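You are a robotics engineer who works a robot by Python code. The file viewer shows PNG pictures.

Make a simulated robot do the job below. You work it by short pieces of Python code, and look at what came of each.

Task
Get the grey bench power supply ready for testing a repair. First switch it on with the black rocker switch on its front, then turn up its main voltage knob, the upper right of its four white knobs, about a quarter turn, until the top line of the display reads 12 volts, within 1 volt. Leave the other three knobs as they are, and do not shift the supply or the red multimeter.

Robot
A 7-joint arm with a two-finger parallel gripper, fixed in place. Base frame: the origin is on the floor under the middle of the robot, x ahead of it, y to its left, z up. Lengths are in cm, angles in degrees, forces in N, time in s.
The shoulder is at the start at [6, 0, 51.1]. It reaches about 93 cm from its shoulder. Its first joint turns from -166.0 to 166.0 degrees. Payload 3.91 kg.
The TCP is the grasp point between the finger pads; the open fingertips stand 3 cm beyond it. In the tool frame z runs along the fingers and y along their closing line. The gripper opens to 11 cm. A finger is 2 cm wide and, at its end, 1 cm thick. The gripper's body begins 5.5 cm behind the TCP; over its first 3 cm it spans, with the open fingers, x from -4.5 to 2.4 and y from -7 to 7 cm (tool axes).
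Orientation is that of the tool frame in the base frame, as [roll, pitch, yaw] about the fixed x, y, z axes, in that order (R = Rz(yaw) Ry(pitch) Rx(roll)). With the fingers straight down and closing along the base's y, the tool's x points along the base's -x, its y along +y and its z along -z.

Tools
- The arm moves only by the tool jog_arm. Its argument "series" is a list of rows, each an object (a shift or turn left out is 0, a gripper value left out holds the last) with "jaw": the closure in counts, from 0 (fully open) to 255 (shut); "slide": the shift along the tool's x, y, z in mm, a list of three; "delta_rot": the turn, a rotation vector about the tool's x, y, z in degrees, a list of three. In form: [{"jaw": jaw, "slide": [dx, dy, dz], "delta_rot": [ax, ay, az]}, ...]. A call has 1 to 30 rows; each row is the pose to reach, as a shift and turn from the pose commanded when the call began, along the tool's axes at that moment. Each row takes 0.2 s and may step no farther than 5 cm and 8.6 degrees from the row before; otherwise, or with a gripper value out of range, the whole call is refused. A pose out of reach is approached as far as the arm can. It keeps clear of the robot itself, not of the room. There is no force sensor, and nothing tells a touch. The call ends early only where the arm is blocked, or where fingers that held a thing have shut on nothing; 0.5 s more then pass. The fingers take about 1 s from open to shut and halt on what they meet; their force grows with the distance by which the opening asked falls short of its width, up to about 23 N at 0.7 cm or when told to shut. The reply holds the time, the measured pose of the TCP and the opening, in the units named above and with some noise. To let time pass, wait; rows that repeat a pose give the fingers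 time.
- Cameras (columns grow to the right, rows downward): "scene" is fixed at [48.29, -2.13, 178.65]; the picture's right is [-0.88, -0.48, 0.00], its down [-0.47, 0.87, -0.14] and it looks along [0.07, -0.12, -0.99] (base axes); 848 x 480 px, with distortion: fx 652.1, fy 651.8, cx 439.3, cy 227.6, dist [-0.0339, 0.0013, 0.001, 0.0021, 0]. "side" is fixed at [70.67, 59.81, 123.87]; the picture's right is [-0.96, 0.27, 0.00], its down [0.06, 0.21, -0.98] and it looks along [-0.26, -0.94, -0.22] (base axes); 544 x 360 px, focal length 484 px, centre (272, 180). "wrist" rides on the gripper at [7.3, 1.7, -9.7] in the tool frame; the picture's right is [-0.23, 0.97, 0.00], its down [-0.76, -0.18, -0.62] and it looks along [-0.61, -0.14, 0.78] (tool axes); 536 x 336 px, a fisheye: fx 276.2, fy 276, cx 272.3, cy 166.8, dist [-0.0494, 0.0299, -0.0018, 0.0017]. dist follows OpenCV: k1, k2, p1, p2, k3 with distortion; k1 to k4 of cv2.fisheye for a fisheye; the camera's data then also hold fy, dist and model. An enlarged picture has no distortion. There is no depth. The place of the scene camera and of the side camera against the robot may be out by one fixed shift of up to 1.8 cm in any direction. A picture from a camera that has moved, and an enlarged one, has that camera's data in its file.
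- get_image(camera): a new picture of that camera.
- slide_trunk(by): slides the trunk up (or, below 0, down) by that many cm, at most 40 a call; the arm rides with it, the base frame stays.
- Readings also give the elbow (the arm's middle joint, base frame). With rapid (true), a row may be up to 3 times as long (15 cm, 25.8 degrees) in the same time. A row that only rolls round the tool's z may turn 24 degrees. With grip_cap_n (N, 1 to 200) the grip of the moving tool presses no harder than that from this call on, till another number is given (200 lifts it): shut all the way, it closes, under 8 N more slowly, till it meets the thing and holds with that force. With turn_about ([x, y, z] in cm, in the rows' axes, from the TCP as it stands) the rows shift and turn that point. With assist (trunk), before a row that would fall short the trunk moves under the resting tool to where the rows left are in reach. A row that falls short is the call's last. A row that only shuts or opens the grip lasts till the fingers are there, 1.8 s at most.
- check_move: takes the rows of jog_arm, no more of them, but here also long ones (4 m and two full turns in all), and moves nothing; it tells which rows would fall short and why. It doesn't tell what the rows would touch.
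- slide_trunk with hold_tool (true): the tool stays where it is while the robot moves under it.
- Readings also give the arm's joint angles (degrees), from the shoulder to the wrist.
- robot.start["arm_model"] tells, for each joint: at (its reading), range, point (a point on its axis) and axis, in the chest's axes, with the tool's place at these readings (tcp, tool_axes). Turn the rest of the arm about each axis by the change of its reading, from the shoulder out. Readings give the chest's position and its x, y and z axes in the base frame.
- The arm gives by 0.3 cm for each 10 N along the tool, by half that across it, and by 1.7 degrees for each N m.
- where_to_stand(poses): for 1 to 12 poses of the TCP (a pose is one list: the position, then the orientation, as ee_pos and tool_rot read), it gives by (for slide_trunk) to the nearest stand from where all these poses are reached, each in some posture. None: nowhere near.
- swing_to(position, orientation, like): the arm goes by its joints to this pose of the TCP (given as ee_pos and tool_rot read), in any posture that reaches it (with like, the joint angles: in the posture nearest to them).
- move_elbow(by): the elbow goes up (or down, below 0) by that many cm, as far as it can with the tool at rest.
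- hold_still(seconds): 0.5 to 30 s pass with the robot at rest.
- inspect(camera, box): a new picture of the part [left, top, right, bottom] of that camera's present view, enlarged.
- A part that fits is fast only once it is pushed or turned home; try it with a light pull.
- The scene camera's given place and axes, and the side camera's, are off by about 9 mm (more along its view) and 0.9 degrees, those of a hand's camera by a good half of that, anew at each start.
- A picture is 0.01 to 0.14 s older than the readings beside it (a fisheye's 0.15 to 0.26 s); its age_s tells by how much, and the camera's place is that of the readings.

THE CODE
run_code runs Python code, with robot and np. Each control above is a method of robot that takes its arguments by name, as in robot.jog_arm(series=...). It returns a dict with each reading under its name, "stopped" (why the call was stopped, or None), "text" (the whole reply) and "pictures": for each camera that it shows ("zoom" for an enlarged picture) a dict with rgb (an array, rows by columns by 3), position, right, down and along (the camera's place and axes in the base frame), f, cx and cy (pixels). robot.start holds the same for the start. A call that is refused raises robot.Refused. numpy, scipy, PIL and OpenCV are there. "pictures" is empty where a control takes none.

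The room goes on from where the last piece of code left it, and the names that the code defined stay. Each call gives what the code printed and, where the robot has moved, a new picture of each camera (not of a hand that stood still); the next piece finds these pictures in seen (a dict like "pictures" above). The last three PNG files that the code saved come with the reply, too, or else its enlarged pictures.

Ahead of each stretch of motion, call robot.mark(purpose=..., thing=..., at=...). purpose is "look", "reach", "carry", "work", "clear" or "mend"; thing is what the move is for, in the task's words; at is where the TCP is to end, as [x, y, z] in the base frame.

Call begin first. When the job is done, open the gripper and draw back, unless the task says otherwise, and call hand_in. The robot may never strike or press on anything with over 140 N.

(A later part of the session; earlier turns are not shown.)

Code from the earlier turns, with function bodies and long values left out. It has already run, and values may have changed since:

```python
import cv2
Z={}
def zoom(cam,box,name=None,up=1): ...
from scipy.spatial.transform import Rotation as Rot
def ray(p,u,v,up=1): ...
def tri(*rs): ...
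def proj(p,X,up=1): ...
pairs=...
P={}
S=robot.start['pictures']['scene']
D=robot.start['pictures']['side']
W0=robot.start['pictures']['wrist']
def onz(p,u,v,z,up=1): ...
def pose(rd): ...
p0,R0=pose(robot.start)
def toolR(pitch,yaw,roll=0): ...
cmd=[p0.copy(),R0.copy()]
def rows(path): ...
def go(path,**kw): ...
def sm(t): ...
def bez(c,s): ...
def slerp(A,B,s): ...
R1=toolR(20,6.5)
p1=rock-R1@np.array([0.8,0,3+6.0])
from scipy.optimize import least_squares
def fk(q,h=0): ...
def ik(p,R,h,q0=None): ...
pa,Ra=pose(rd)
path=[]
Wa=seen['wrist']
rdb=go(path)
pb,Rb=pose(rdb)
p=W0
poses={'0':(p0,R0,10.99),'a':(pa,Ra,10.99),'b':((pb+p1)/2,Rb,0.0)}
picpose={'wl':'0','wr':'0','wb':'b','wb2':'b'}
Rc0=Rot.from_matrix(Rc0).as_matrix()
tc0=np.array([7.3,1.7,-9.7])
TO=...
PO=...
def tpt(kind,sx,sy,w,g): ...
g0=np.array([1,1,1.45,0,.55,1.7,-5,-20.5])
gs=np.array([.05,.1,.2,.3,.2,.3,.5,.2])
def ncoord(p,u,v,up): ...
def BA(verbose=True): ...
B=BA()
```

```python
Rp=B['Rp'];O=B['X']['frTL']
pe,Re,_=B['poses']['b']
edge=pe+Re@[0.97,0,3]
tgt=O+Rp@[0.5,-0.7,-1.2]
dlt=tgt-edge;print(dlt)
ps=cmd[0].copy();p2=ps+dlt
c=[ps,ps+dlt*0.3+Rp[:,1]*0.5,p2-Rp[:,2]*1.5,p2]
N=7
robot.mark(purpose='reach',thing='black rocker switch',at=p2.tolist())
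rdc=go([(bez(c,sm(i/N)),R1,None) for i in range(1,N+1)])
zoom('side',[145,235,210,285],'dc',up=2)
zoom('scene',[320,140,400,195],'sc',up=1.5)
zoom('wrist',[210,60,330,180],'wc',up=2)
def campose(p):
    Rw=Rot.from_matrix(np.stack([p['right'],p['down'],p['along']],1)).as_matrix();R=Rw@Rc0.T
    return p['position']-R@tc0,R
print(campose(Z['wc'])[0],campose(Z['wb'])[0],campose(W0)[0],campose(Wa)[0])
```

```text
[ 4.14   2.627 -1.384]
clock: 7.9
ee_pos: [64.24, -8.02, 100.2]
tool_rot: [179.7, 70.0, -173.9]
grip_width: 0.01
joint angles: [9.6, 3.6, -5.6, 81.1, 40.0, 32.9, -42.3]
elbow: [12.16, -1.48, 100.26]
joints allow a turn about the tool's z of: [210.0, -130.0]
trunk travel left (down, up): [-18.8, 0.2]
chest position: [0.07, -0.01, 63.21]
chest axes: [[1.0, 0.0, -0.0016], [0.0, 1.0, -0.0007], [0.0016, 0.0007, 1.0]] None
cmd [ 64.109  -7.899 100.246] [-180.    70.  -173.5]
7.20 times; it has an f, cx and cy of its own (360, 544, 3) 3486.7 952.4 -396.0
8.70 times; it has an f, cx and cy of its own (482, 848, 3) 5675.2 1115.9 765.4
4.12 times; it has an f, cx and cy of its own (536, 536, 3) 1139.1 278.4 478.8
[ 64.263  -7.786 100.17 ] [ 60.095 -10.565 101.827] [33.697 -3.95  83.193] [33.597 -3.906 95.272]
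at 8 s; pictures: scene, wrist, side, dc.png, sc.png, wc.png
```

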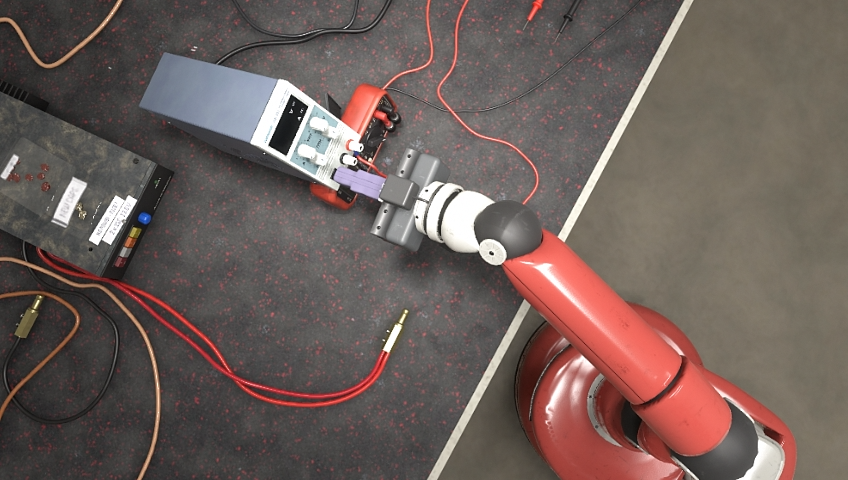

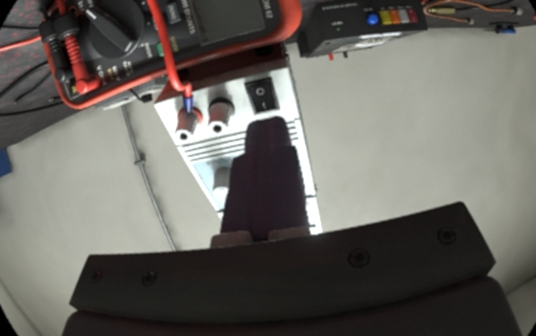

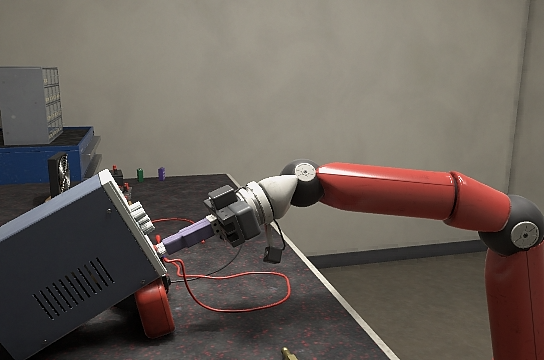

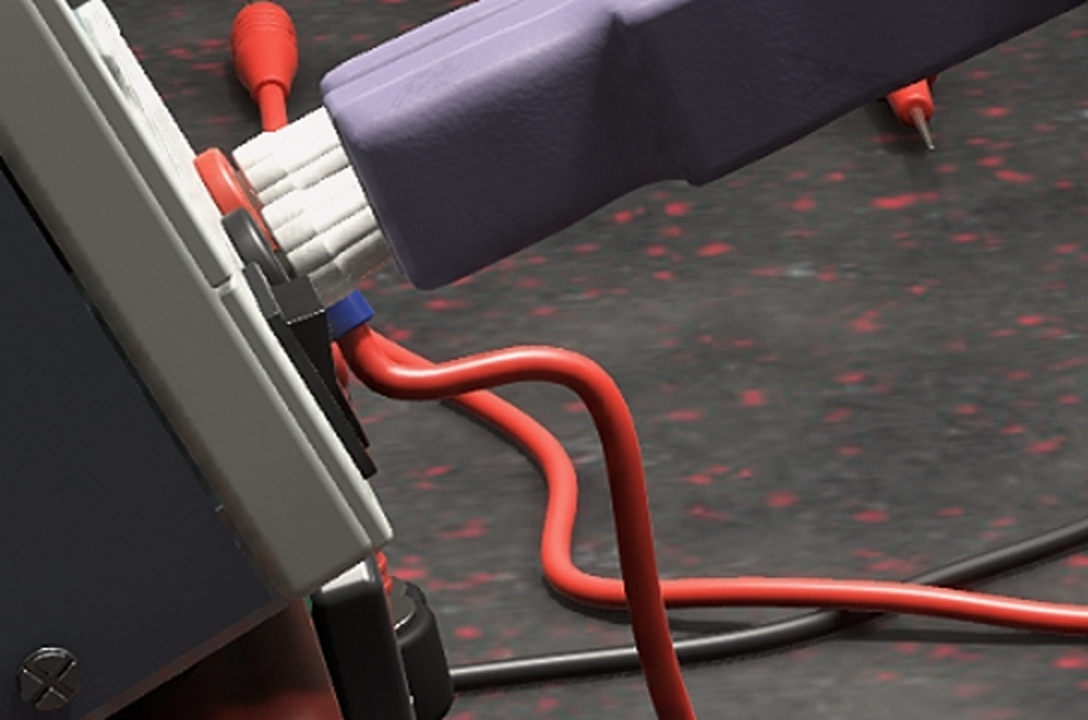

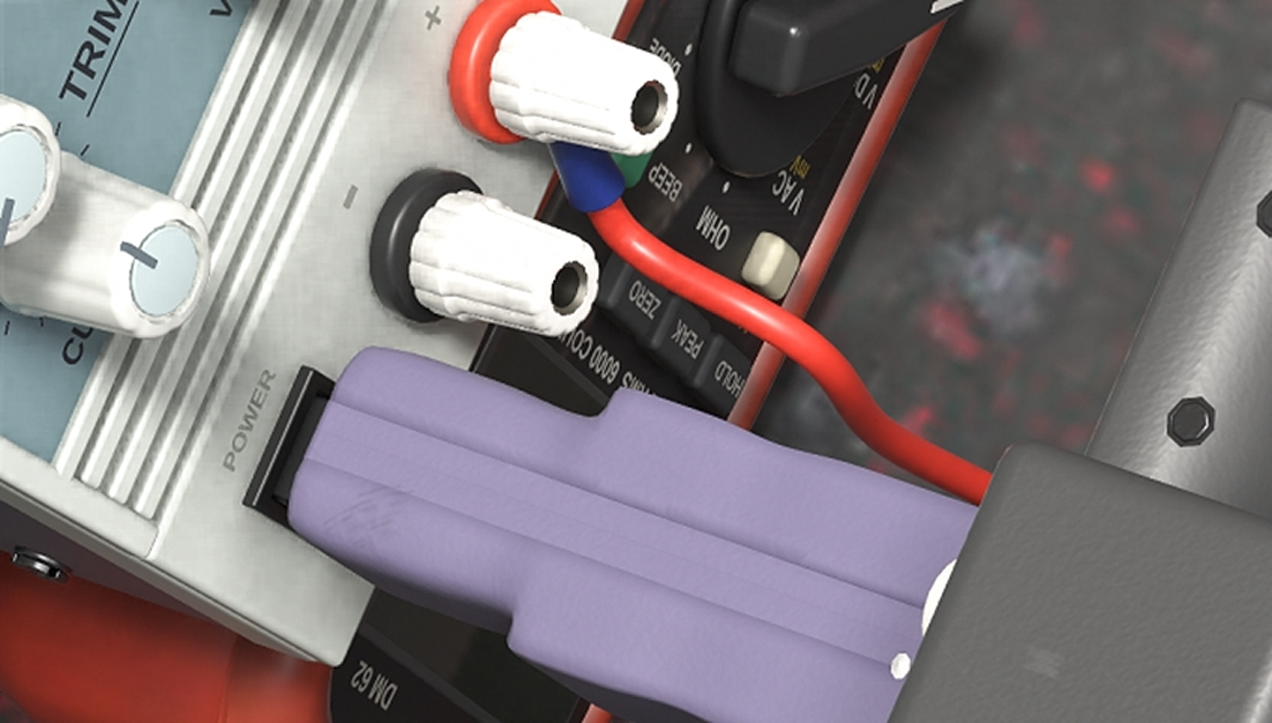

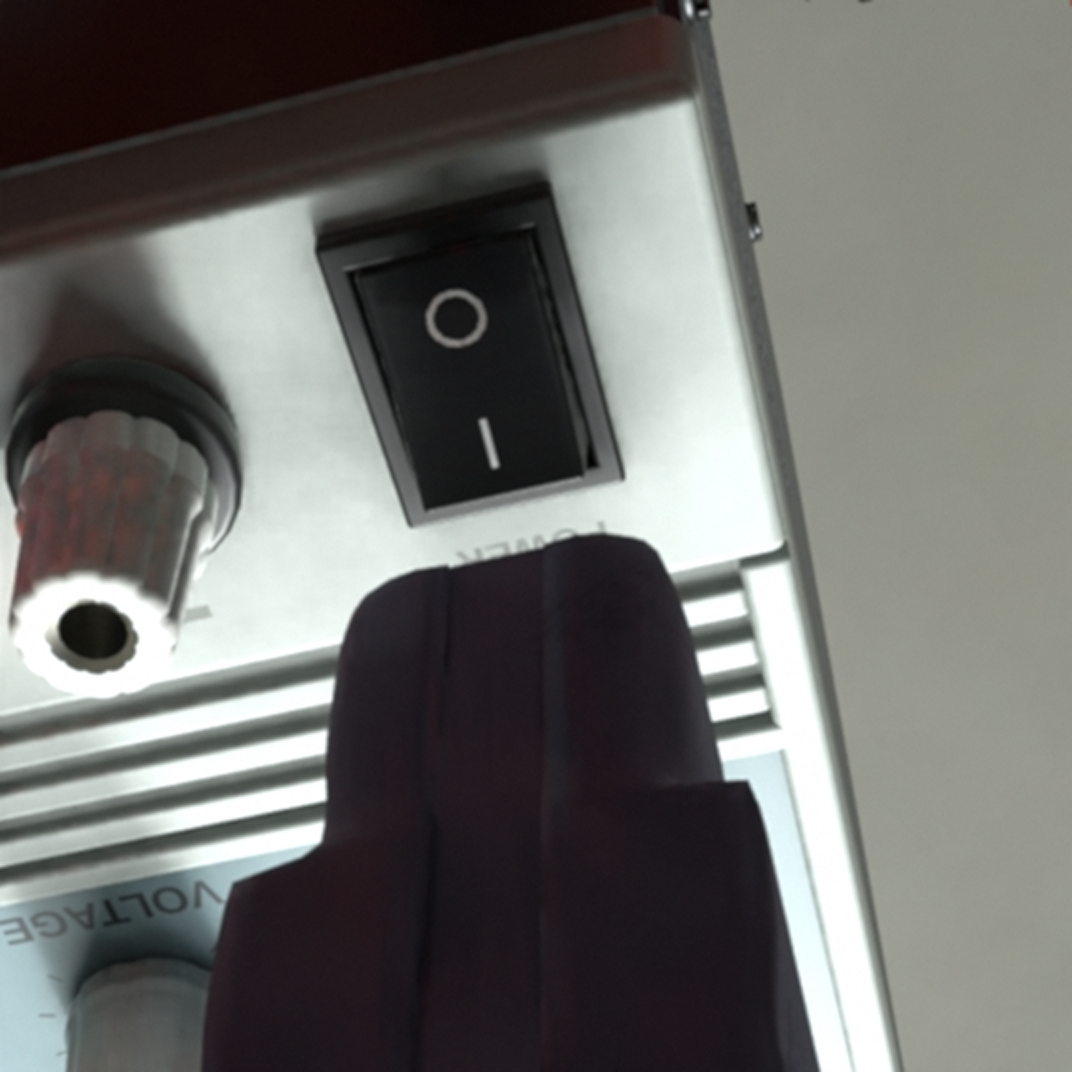

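```python
pc,Rc=pose(rdc)
poses['c']=((pc+p2)/2,slerp(Rc,R1,.5),0.0);picpose['wc']='c'
TO+=[('sc',316,430,1.5,'c','pad',-1,0,.02),('sc',508,643,1.5,'c','step',-1,1,.04),('sc',621,388,1.5,'c','step',-1,-1,.04),
('dc',331,106,2,'c','pad',-1,0,.04),('dc',624,21,2,'c','step',-1,1,.04),('dc',697,185,2,'c','step',1,1,.04),
('wc',497,559,2,'c','pad',1,0,.02),('wc',748,781,2,'c','step',1,1,.03),('wc',233,883,2,'c','step',1,-1,.03)]
PO+=[('wc',456,318,2,'O',.01),('wc',488,443,2,'I',.01),('wc',623,479,2,'frTL',.02),('wc',412,527,2,'frTR',.02),('wc',550,194,2,'frBL',.02),('wc',317,252,2,'frBR',.02),
('wc',583,475,2,'rockTL',.02),('wc',427,510,2,'rockTR',.02),('wc',92,637,2,'neg',.02),('wc',693,95,2,'cornBL',.05),('wc',779,753,2,'blueBL',.03),
('dc',325,311,2,'rockTL',.02),('dc',308,276,2,'rockTR',.03),('dc',377,472,2,'frBL',.02),('dc',280,314,2,'frTL',.03)]
B=BA()
Rp=B['Rp'];O=B['X']['frTL'];pe,Re,_=B['poses']['c']
print('edge',Rp.T@(pe+Re@[0.97,0,3]-O))
zoom('scene',[230,60,430,220],'sref');zoom('side',[70,155,220,345],'dref')
import os;os.remove('sref.png');os.remove('dref.png')
```

```text
cost 35.95789175226422 x [-0.632  0.714  0.035  1.56  -0.35   0.454  0.204 -0.19   0.239  0.493  0.368 -0.172 -0.072  0.144  0.471 -0.115  0.398  0.36  -0.786  0.987  0.587] g [  0.962   0.991   1.33    0.072   0.545   1.475  -4.834 -20.328]
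res ('dc', 624, 21, 2, 'c', 'step', -1, 1, 0.04) 2.2
pitch 26.17748584975683 yaw 6.494173244046681 y [-0.114  0.993 -0.003]
0 [33.527 -4.034 83.142] [-179.919   -0.068  179.915]
a [33.525 -4.005 95.355] [-179.89    -0.003 -179.952]
b [ 60.029 -10.648 101.618] [ 179.968   69.379 -173.579]
c [ 64.09   -8.011 100.249] [-179.394   70.178 -173.137]
Amain [ 69.563  -7.925 104.75 ] panel [-6.595 -1.247 -1.468] tool [-6.08  -0.531  3.6  ]
Atrim [ 68.545  -8.047 102.67 ] panel [-4.276 -1.246 -1.469] tool [-3.776 -0.533  3.342]
I [67.337 -7.675 97.728] panel [ 0.669 -0.726 -0.329] tool [ 1.265 -0.013  3.925]
O [67.131 -7.697 96.945] panel [ 1.462 -0.723 -0.169] tool [ 2.071 -0.01   3.996]
Vmain [ 69.972 -11.476 104.761] panel [-6.597 -4.822 -1.468] tool [-6.085 -4.105  3.617]
Vtrim [ 68.954 -11.601 102.678] panel [-4.274 -4.824 -1.469] tool [-3.777 -4.11   3.359]
bezBL [ 71.32   -5.576 105.363] panel [-8.038  0.884  0.067] tool [-7.344  1.61   5.275]
blueBL [ 69.15   -6.117 100.508] panel [-2.702  0.607  0.219] tool [-2.024  1.327  4.837]
blueBR [ 69.975 -13.28  100.527] panel [-2.703 -6.604  0.219] tool [-2.029 -5.884  4.872]
cornBL [66.898 -6.072 96.017] panel [2.312 0.921 0.197] tool [2.957 1.635 4.259]
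cornBR [ 67.8   -13.893  96.037] panel [ 2.311 -6.953  0.199] tool [ 2.952 -6.238  4.299]
cornTL [ 73.745  -5.201 110.174] panel [-13.438   0.967   0.145] tool [-12.701   1.699   5.95 ]
cornTR [ 74.647 -13.056 110.195] panel [-13.437  -6.94    0.143] tool [-12.706  -6.208   5.986]
frBL [66.961 -6.991 96.376] panel [ 2.011 -0.001  0.002] tool [2.636 0.713 4.103]
frBR [67.125 -8.416 96.383] panel [ 2.008 -1.435  0.   ] tool [ 2.632 -0.721  4.108]
frTL [67.84  -6.885 98.181] panel [0. 0. 0.] tool [0.637 0.716 4.323]
frTR [68.002 -8.313 98.184] panel [ 0.002 -1.438 -0.002] tool [ 0.638 -0.722  4.328]
neg [ 66.252 -10.197  98.215] panel [ 0.84  -3.11  -1.767] tool [ 1.275 -2.403  2.489]
pos [ 66.473 -12.142  98.21 ] panel [ 0.85  -5.067 -1.765] tool [ 1.283 -4.361  2.499]
rockTL [67.402 -7.142 98.064] panel [ 0.311 -0.206 -0.365] tool [0.906 0.508 3.927]
rockTR [67.519 -8.175 98.064] panel [ 0.314 -1.245 -0.366] tool [ 0.908 -0.531  3.93 ]
screwB [70.265 -5.576 95.136] panel [1.602 1.031 3.638] tool [2.632 1.762 7.756]
screwT [ 74.116  -5.106 105.993] panel [-9.852  1.029  2.33 ] tool [-8.896  1.768  7.725]
edge [ 0.478 -0.709 -1.281]
2.98 times; it has an f, cx and cy of its own (482, 848, 3) 1945.3 752.8 504.4
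1.89 times; it has an f, cx and cy of its own (360, 544, 3) 917.5 512.6 47.4
at 8 s; pictures: 046_zoom.png, 047_zoom.png
```

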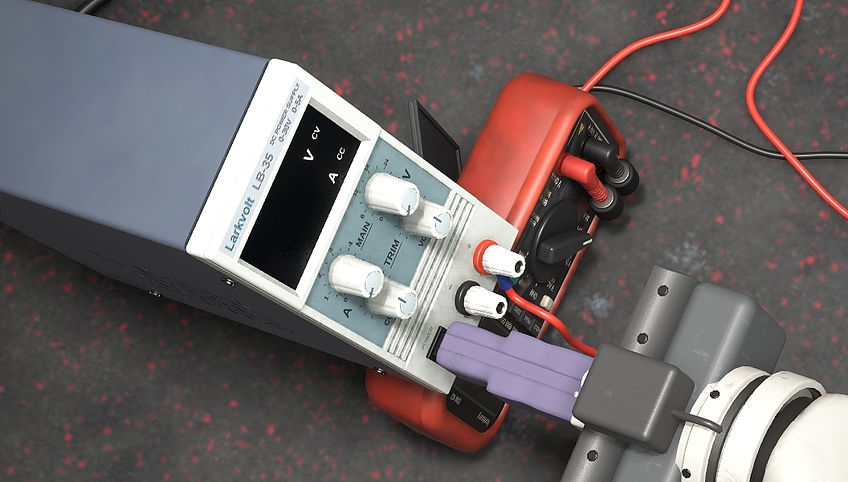

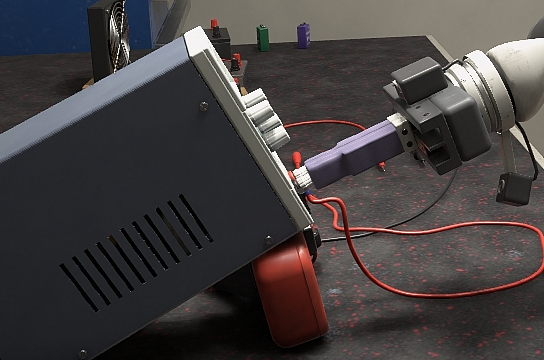

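```python
ps=cmd[0].copy();p3=ps+Rp@[0.07,0,1.17]
robot.mark(purpose='work',thing='black rocker switch',at=p3.tolist())
rdd=go([(ps+(p3-ps)*s,R1,None) for s in (0.25,0.55,0.75,0.9,1.0)])
zoom('side',[145,235,210,285],'dd',up=2)
zoom('scene',[230,60,430,220],'sd',up=1.5)
zoom('wrist',[210,60,330,180],'wd',up=2)
```

```text
clock: 9.0
ee_pos: [64.85, -7.92, 99.78]
tool_rot: [179.6, 70.1, -173.9]
grip_width: 0.01
joint angles: [9.5, 4.7, -5.4, 80.6, 40.2, 32.3, -42.5]
elbow: [12.73, -1.58, 100.11]
joints allow a turn about the tool's z of: [210.0, -130.0]
trunk travel left (down, up): [-18.8, 0.2]
chest position: [0.04, -0.0, 63.22]
chest axes: [[1.0, 0.0, -0.0012], [0.0, 1.0, -0.0008], [0.0012, 0.0008, 1.0]] None
cmd [65.121 -7.784 99.667] [-180.    70.  -173.5]
7.20 times; it has an f, cx and cy of its own (360, 544, 3) 3486.7 952.4 -396.0
2.98 times; it has an f, cx and cy of its own (482, 848, 3) 1945.3 752.8 504.4
4.12 times; it has an f, cx and cy of its own (536, 536, 3) 1139.1 278.4 478.8
at 9 s; pictures: scene, wrist, side, dd.png, sd.png, wd.png
```

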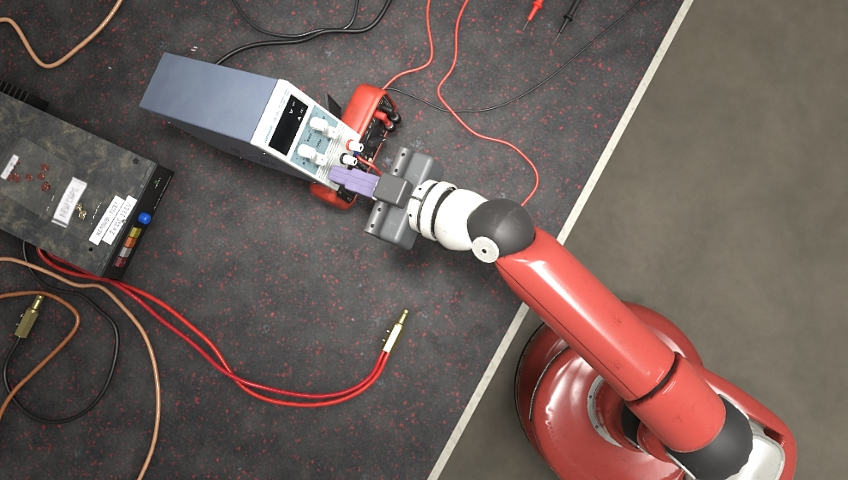

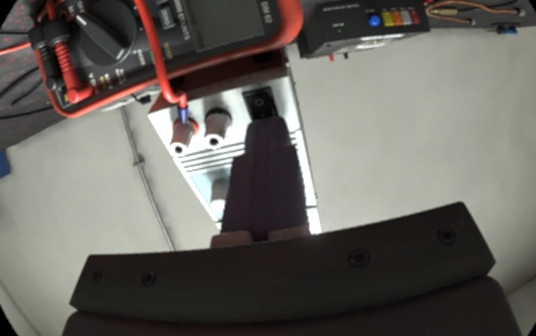

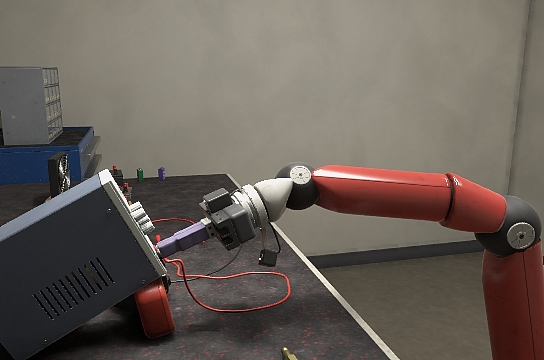

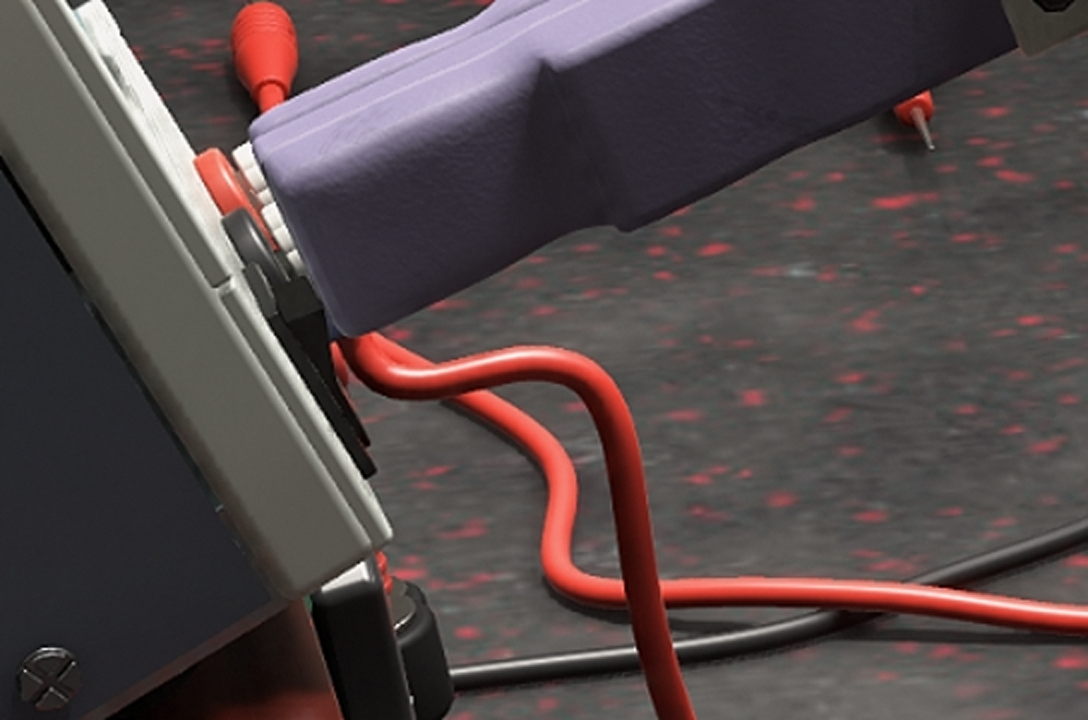

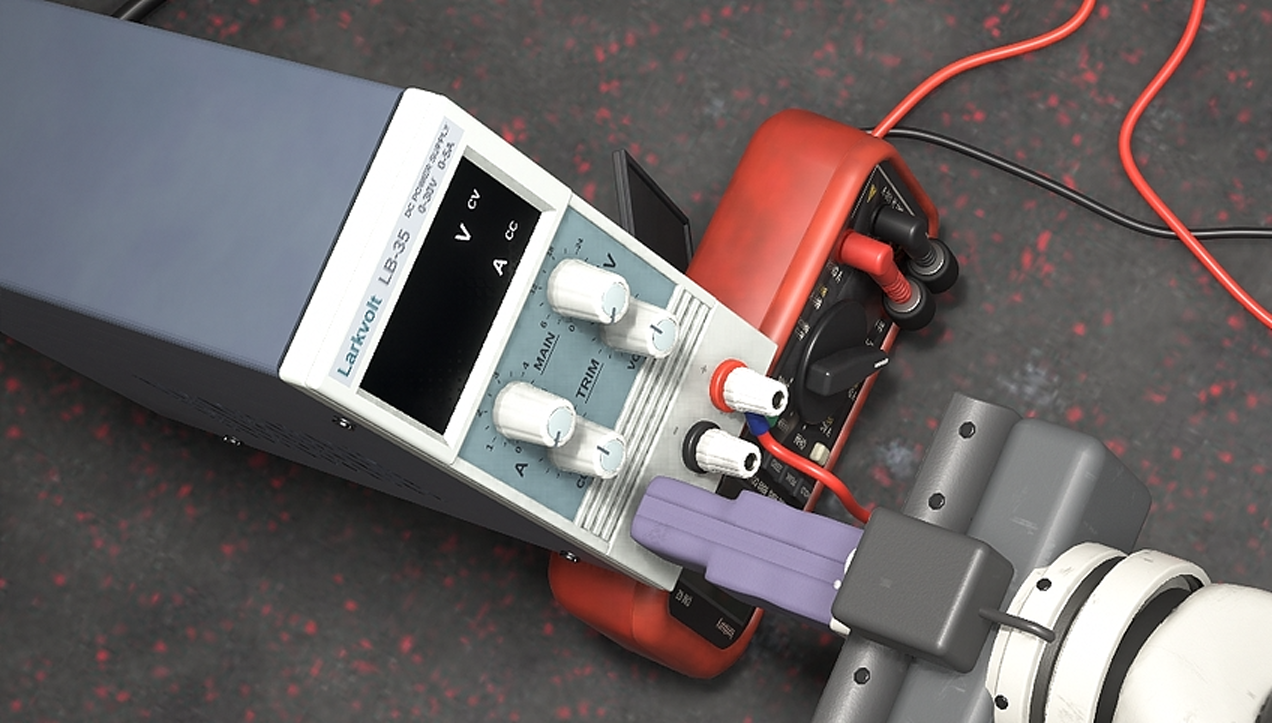

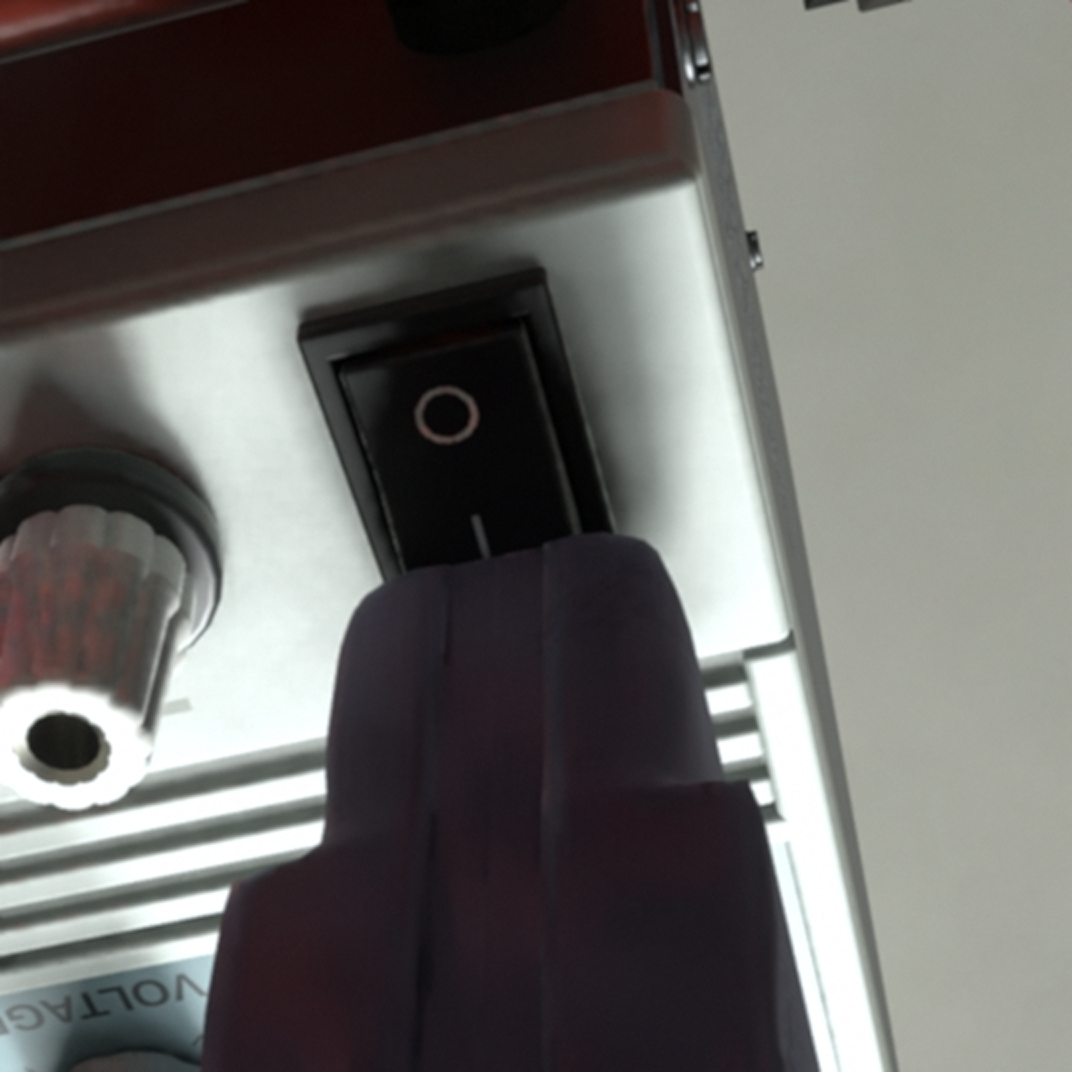

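```python
def shift(a,b,box):
    l,t,r_,bt=box
    A=cv2.cvtColor(a,cv2.COLOR_RGB2GRAY).astype(np.float32)[t:bt,l:r_];Bm=cv2.cvtColor(b,cv2.COLOR_RGB2GRAY).astype(np.float32)
    m=cv2.matchTemplate(Bm,A,cv2.TM_CCOEFF_NORMED);y,x=np.unravel_index(m.argmax(),m.shape)
    q=lambda a,b,c:0.5*(a-c)/(a-2*b+c)
    return np.array([x-l+q(*m[y,x-1:x+2]),y-t+q(*m[y-1:y+2,x]),m.max()])
zoom('side',[145,235,210,285],'dd2',up=2)
print('supply',shift(Z['dc']['rgb'],Z['dd2']['rgb'],(5,250,150,355)))
print('finger',shift(Z['dc']['rgb'],Z['dd']['rgb'],(230,5,400,70)),shift(Z['dc']['rgb'],Z['dd2']['rgb'],(230,5,400,70)),'px/cm',3486.7/70)
zoom('side',[153,250,177,274],'dd3',up=2)
zoom('scene',[250,80,370,190],'sd2',up=1.5)
print(campose(robot.get_image(camera='wrist')['pictures']['wrist'])[0],campose(Z['wd'])[0])
```

```text
7.20 times; it has an f, cx and cy of its own (360, 544, 3) 3486.7 952.4 -396.0
supply [0.028 0.011 0.995]
finger [-35.934  22.92    0.999] [-38.784  23.264   0.999] px/cm 49.809999999999995
15.00 times; it has an f, cx and cy of its own (360, 544, 3) 7263.9 1877.0 -1050.0
4.34 times; it has an f, cx and cy of its own (482, 848, 3) 2830.9 988.4 645.3
[65.122 -7.713 99.854] [65.122 -7.713 99.854]
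at 9 s; pictures: dd2.png, dd3.png, sd2.png
```

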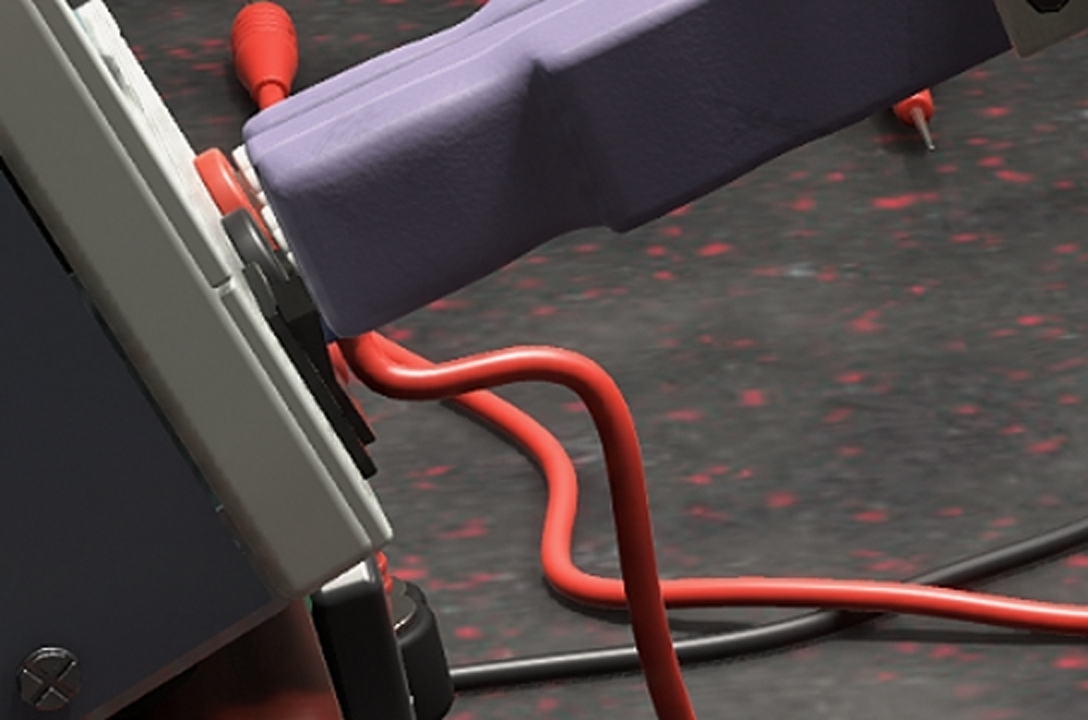

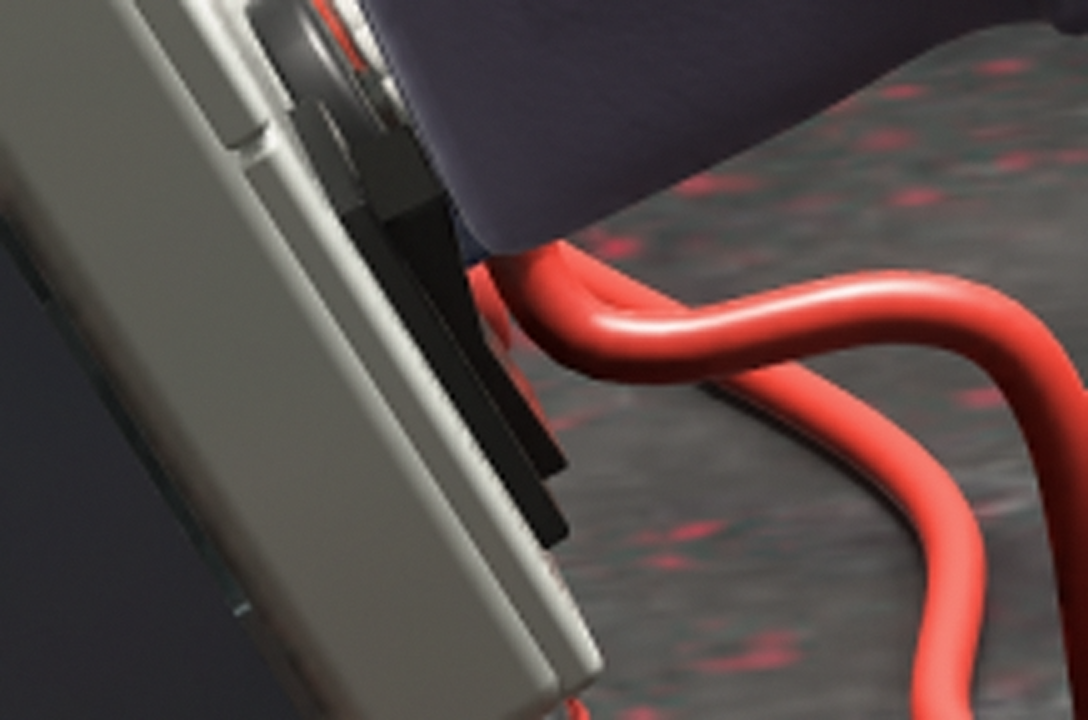

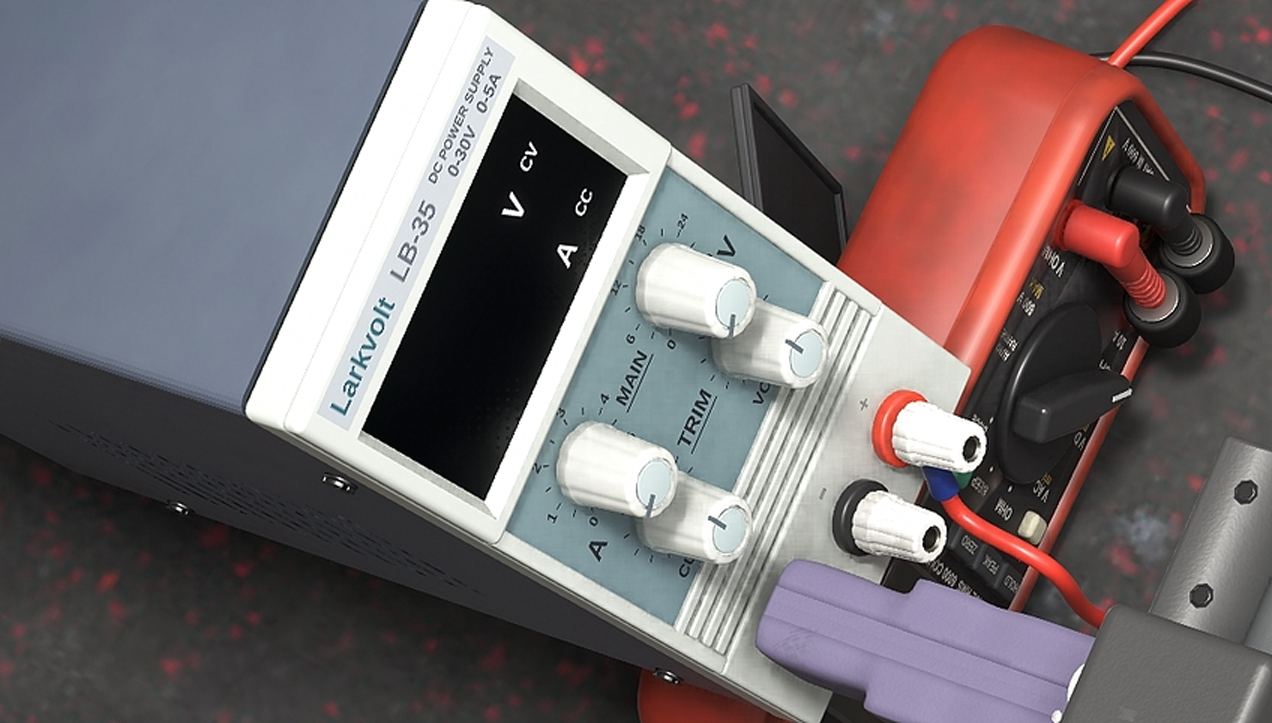

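```python
ps=cmd[0].copy();p3=ps+Rp@[0.0,0,0.15]
robot.mark(purpose='work',thing='black rocker switch',at=p3.tolist())
rdd=go([(ps+(p3-ps)*s,R1,None) for s in (0.6,1.0)])
import time;time.sleep(0.4)
zoom('side',[145,235,210,285],'dd2',up=2)
print('supply',shift(Z['dc']['rgb'],Z['dd2']['rgb'],(5,250,150,355)))
print('finger',shift(Z['dc']['rgb'],Z['dd2']['rgb'],(230,5,400,70)))
zoom('side',[153,250,177,274],'dd3',up=2)
zoom('scene',[250,80,370,190],'sd2',up=1.5)
```

```text
clock: 10.0
ee_pos: [65.15, -7.8, 99.78]
tool_rot: [179.9, 70.1, -173.8]
grip_width: 0.01
joint angles: [9.4, 5.0, -5.3, 80.4, 40.1, 32.1, -42.4]
elbow: [12.89, -1.53, 100.36]
joints allow a turn about the tool's z of: [220.0, -130.0]
trunk travel left (down, up): [-18.8, 0.2]
chest position: [0.02, 0.08, 63.16]
chest axes: [[1.0, -0.0001, -0.0007], [0.0001, 1.0, -0.0007], [0.0007, 0.0007, 1.0]] None
cmd [65.255 -7.769 99.6  ] [-180.    70.  -173.5]
7.20 times; it has an f, cx and cy of its own (360, 544, 3) 3486.7 952.4 -396.0
supply [-0.013  0.041  0.991]
finger [-45.66   27.085   0.999]
15.00 times; it has an f, cx and cy of its own (360, 544, 3) 7263.9 1877.0 -1050.0
4.34 times; it has an f, cx and cy of its own (482, 848, 3) 2830.9 988.4 645.3
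at 10 s; pictures: scene, wrist, side, dd2.png, dd3.png, sd2.png
```

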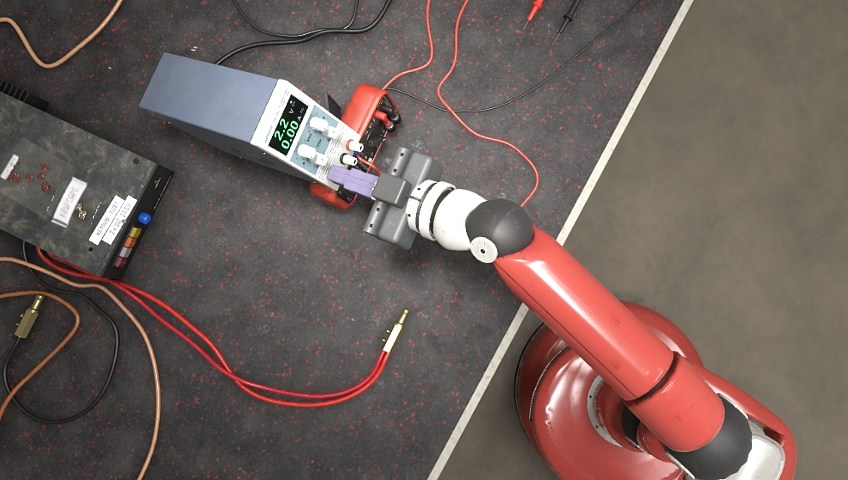

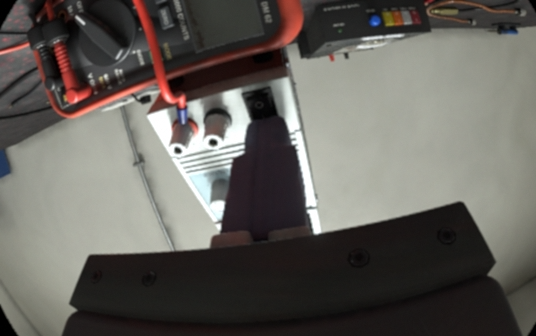

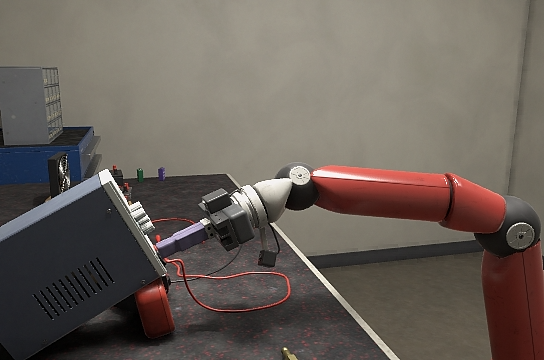

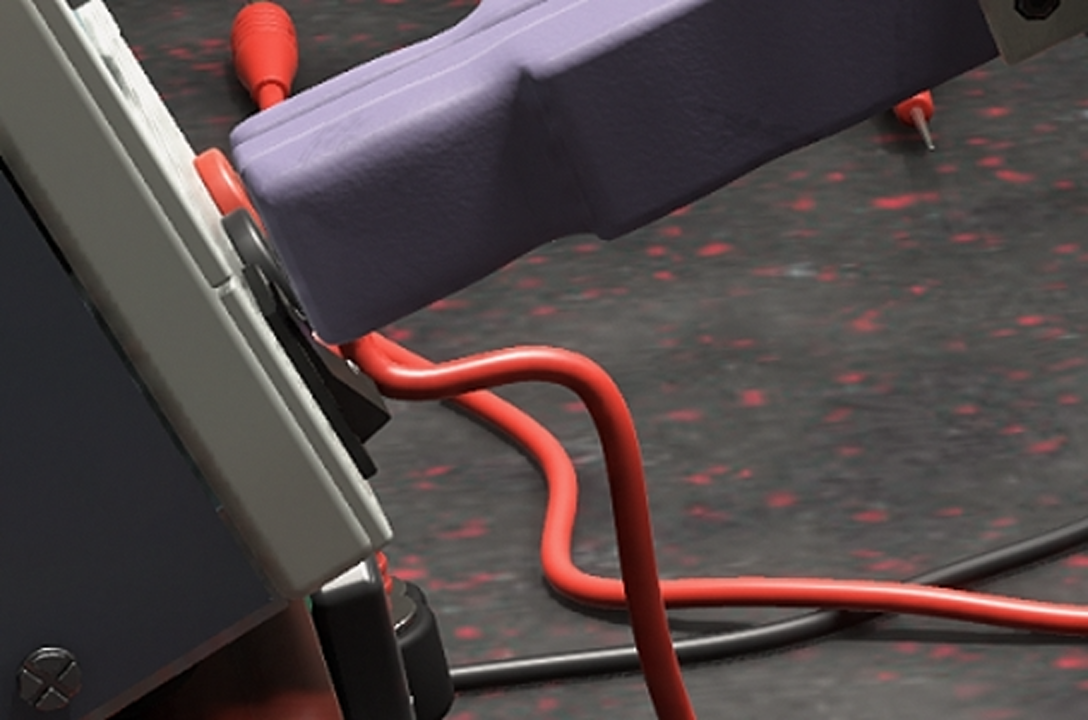

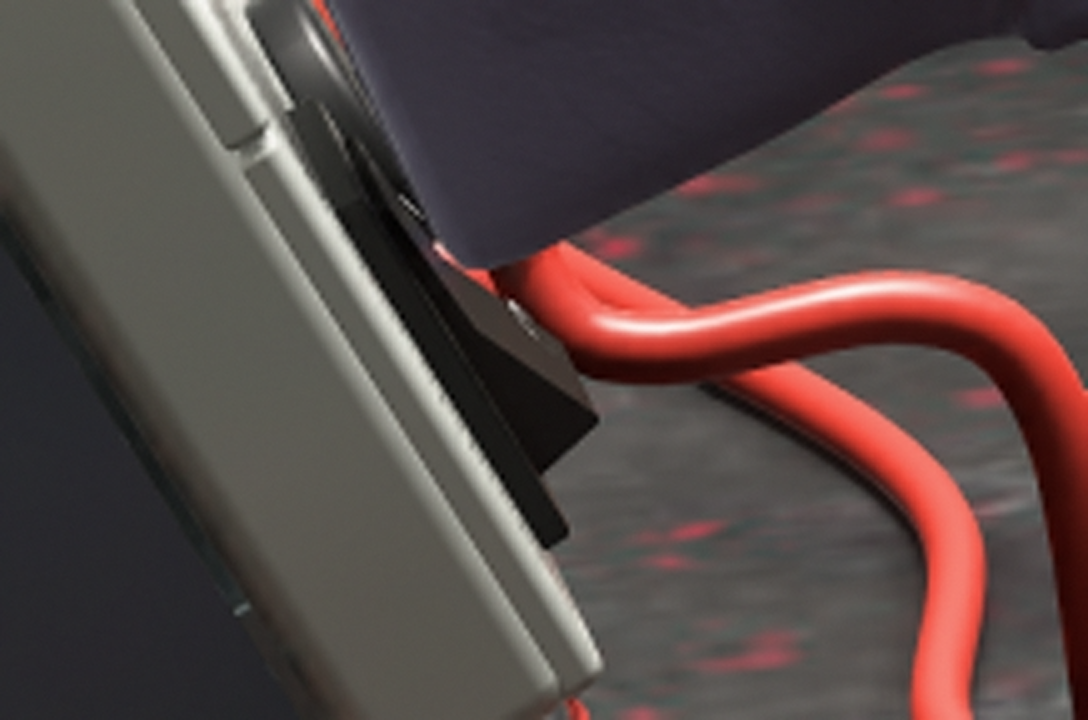

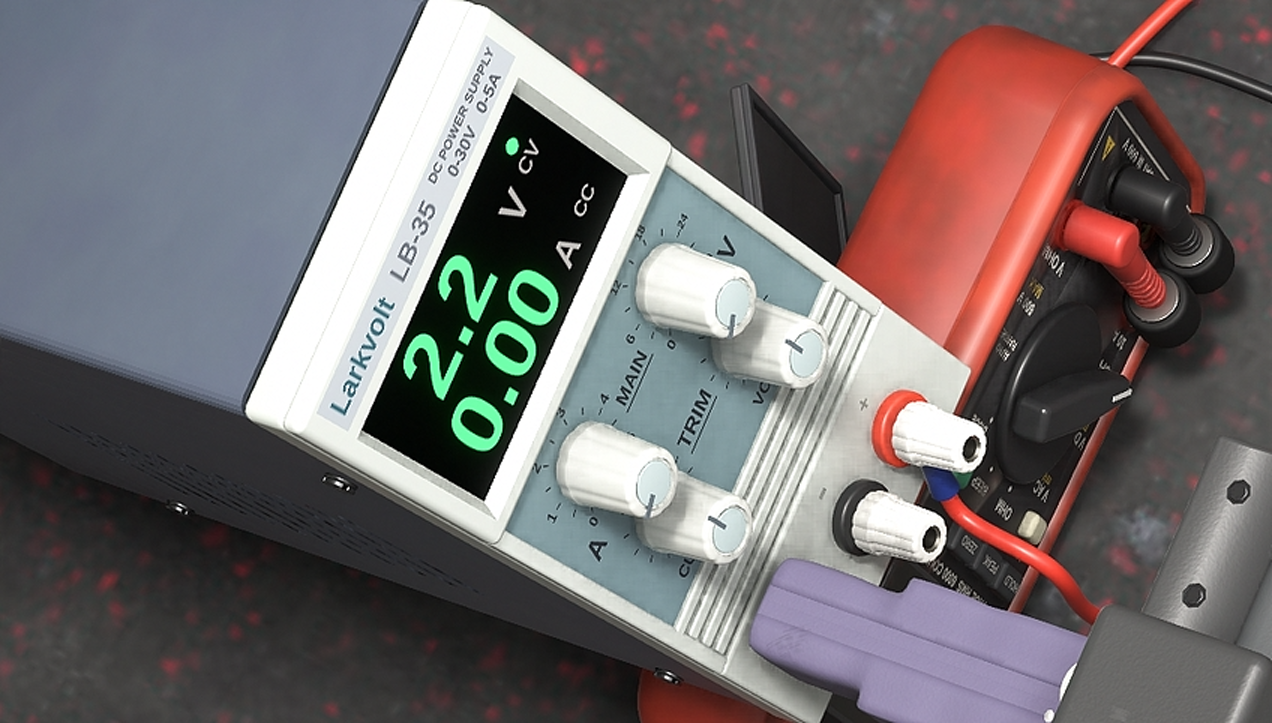

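```python
bias=(pe+Re@[0,0,3])-(p2+R1@[0,0,3]);print('bias',bias)
K=B['X']['Vmain']
def Rroll(a): return Rp@Rot.from_euler('z',a,degrees=True).as_matrix()
OFF=0.45
Rg=Rroll(-44)
t0=cmd[0]+cmd[1]@[0,0,3]
t3=K+Rg@[-OFF,0,-0.7]-bias
n=Rp[:,2]
c=[t0,t0-4.5*n,t3-2.8*n,t3]
N=13;path=[]
for i in range(1,N+1):
    s=sm(i/N);R=slerp(R1,Rg,sm((i/N-0.12)/0.85))
    t=bez(c,s);path.append((t-R@[0,0,3],R,255 if i<5 else 206))
    print(Rp.T@(t+bias-O),np.degrees(Rot.from_matrix(R1.T@R).magnitude()).round(1))
ck=robot.check_move(series=rows(path+[(K-bias+Rroll(a)@[-OFF,0,-1.9],Rroll(a),None) for a in (-44,0,50)]))['text'];print(ck)
if ck.startswith('every'):
    robot.mark(purpose='reach',thing='main voltage knob',at=path[-1][0].tolist())
    rde=go(path)
    time.sleep(0.4)
    zoom('side',[120,185,185,235],'de',up=2)
    zoom('scene',[295,105,375,160],'se',up=1.5)
    zoom('wrist',[200,60,340,200],'we',up=2)
```

```text
bias [-0.014 -0.125  0.012]
[-0.421 -0.713 -0.293] 0.0
[-0.492 -0.754 -0.879] 0.2
[-0.74  -0.899 -1.671] 2.1
[-1.261 -1.203 -2.5  ] 5.6
[-2.073 -1.678 -3.216] 10.3
[-3.109 -2.283 -3.711] 15.8
[-4.228 -2.936 -3.928] 21.8
[-5.263 -3.541 -3.862] 27.8
[-6.076 -4.016 -3.565] 33.4
[-6.596 -4.32  -3.126] 38.3
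[-6.845 -4.465 -2.664] 42.0
[-6.915 -4.506 -2.307] 44.2
[-6.921 -4.509 -2.168] 44.6
every row is in reach
clock: 13.1
ee_pos: [66.89, -11.48, 106.69]
tool_rot: [-125.5, 40.4, -108.0]
grip_width: 2.07
joint angles: [14.4, 17.4, -6.0, 47.7, 30.0, 57.0, -72.1]
elbow: [20.22, -4.15, 97.88]
joints allow a turn about the tool's z of: [250.0, -100.0]
trunk travel left (down, up): [-18.8, 0.2]
chest position: [0.08, 0.07, 63.22]
chest axes: [[1.0, 0.0, -0.002], [0.0, 1.0, -0.0004], [0.002, 0.0004, 1.0]] None
cmd [ 66.793 -11.399 106.671] [-125.207   40.076 -107.936]
7.20 times; it has an f, cx and cy of its own (360, 544, 3) 3486.7 1132.4 -36.0
8.68 times; it has an f, cx and cy of its own (482, 848, 3) 5657.5 1332.5 1069.1
3.51 times; it has an f, cx and cy of its own (536, 536, 3) 970.3 277.1 412.5
at 13 s; pictures: scene, wrist, side, de.png, se.png, we.png
```

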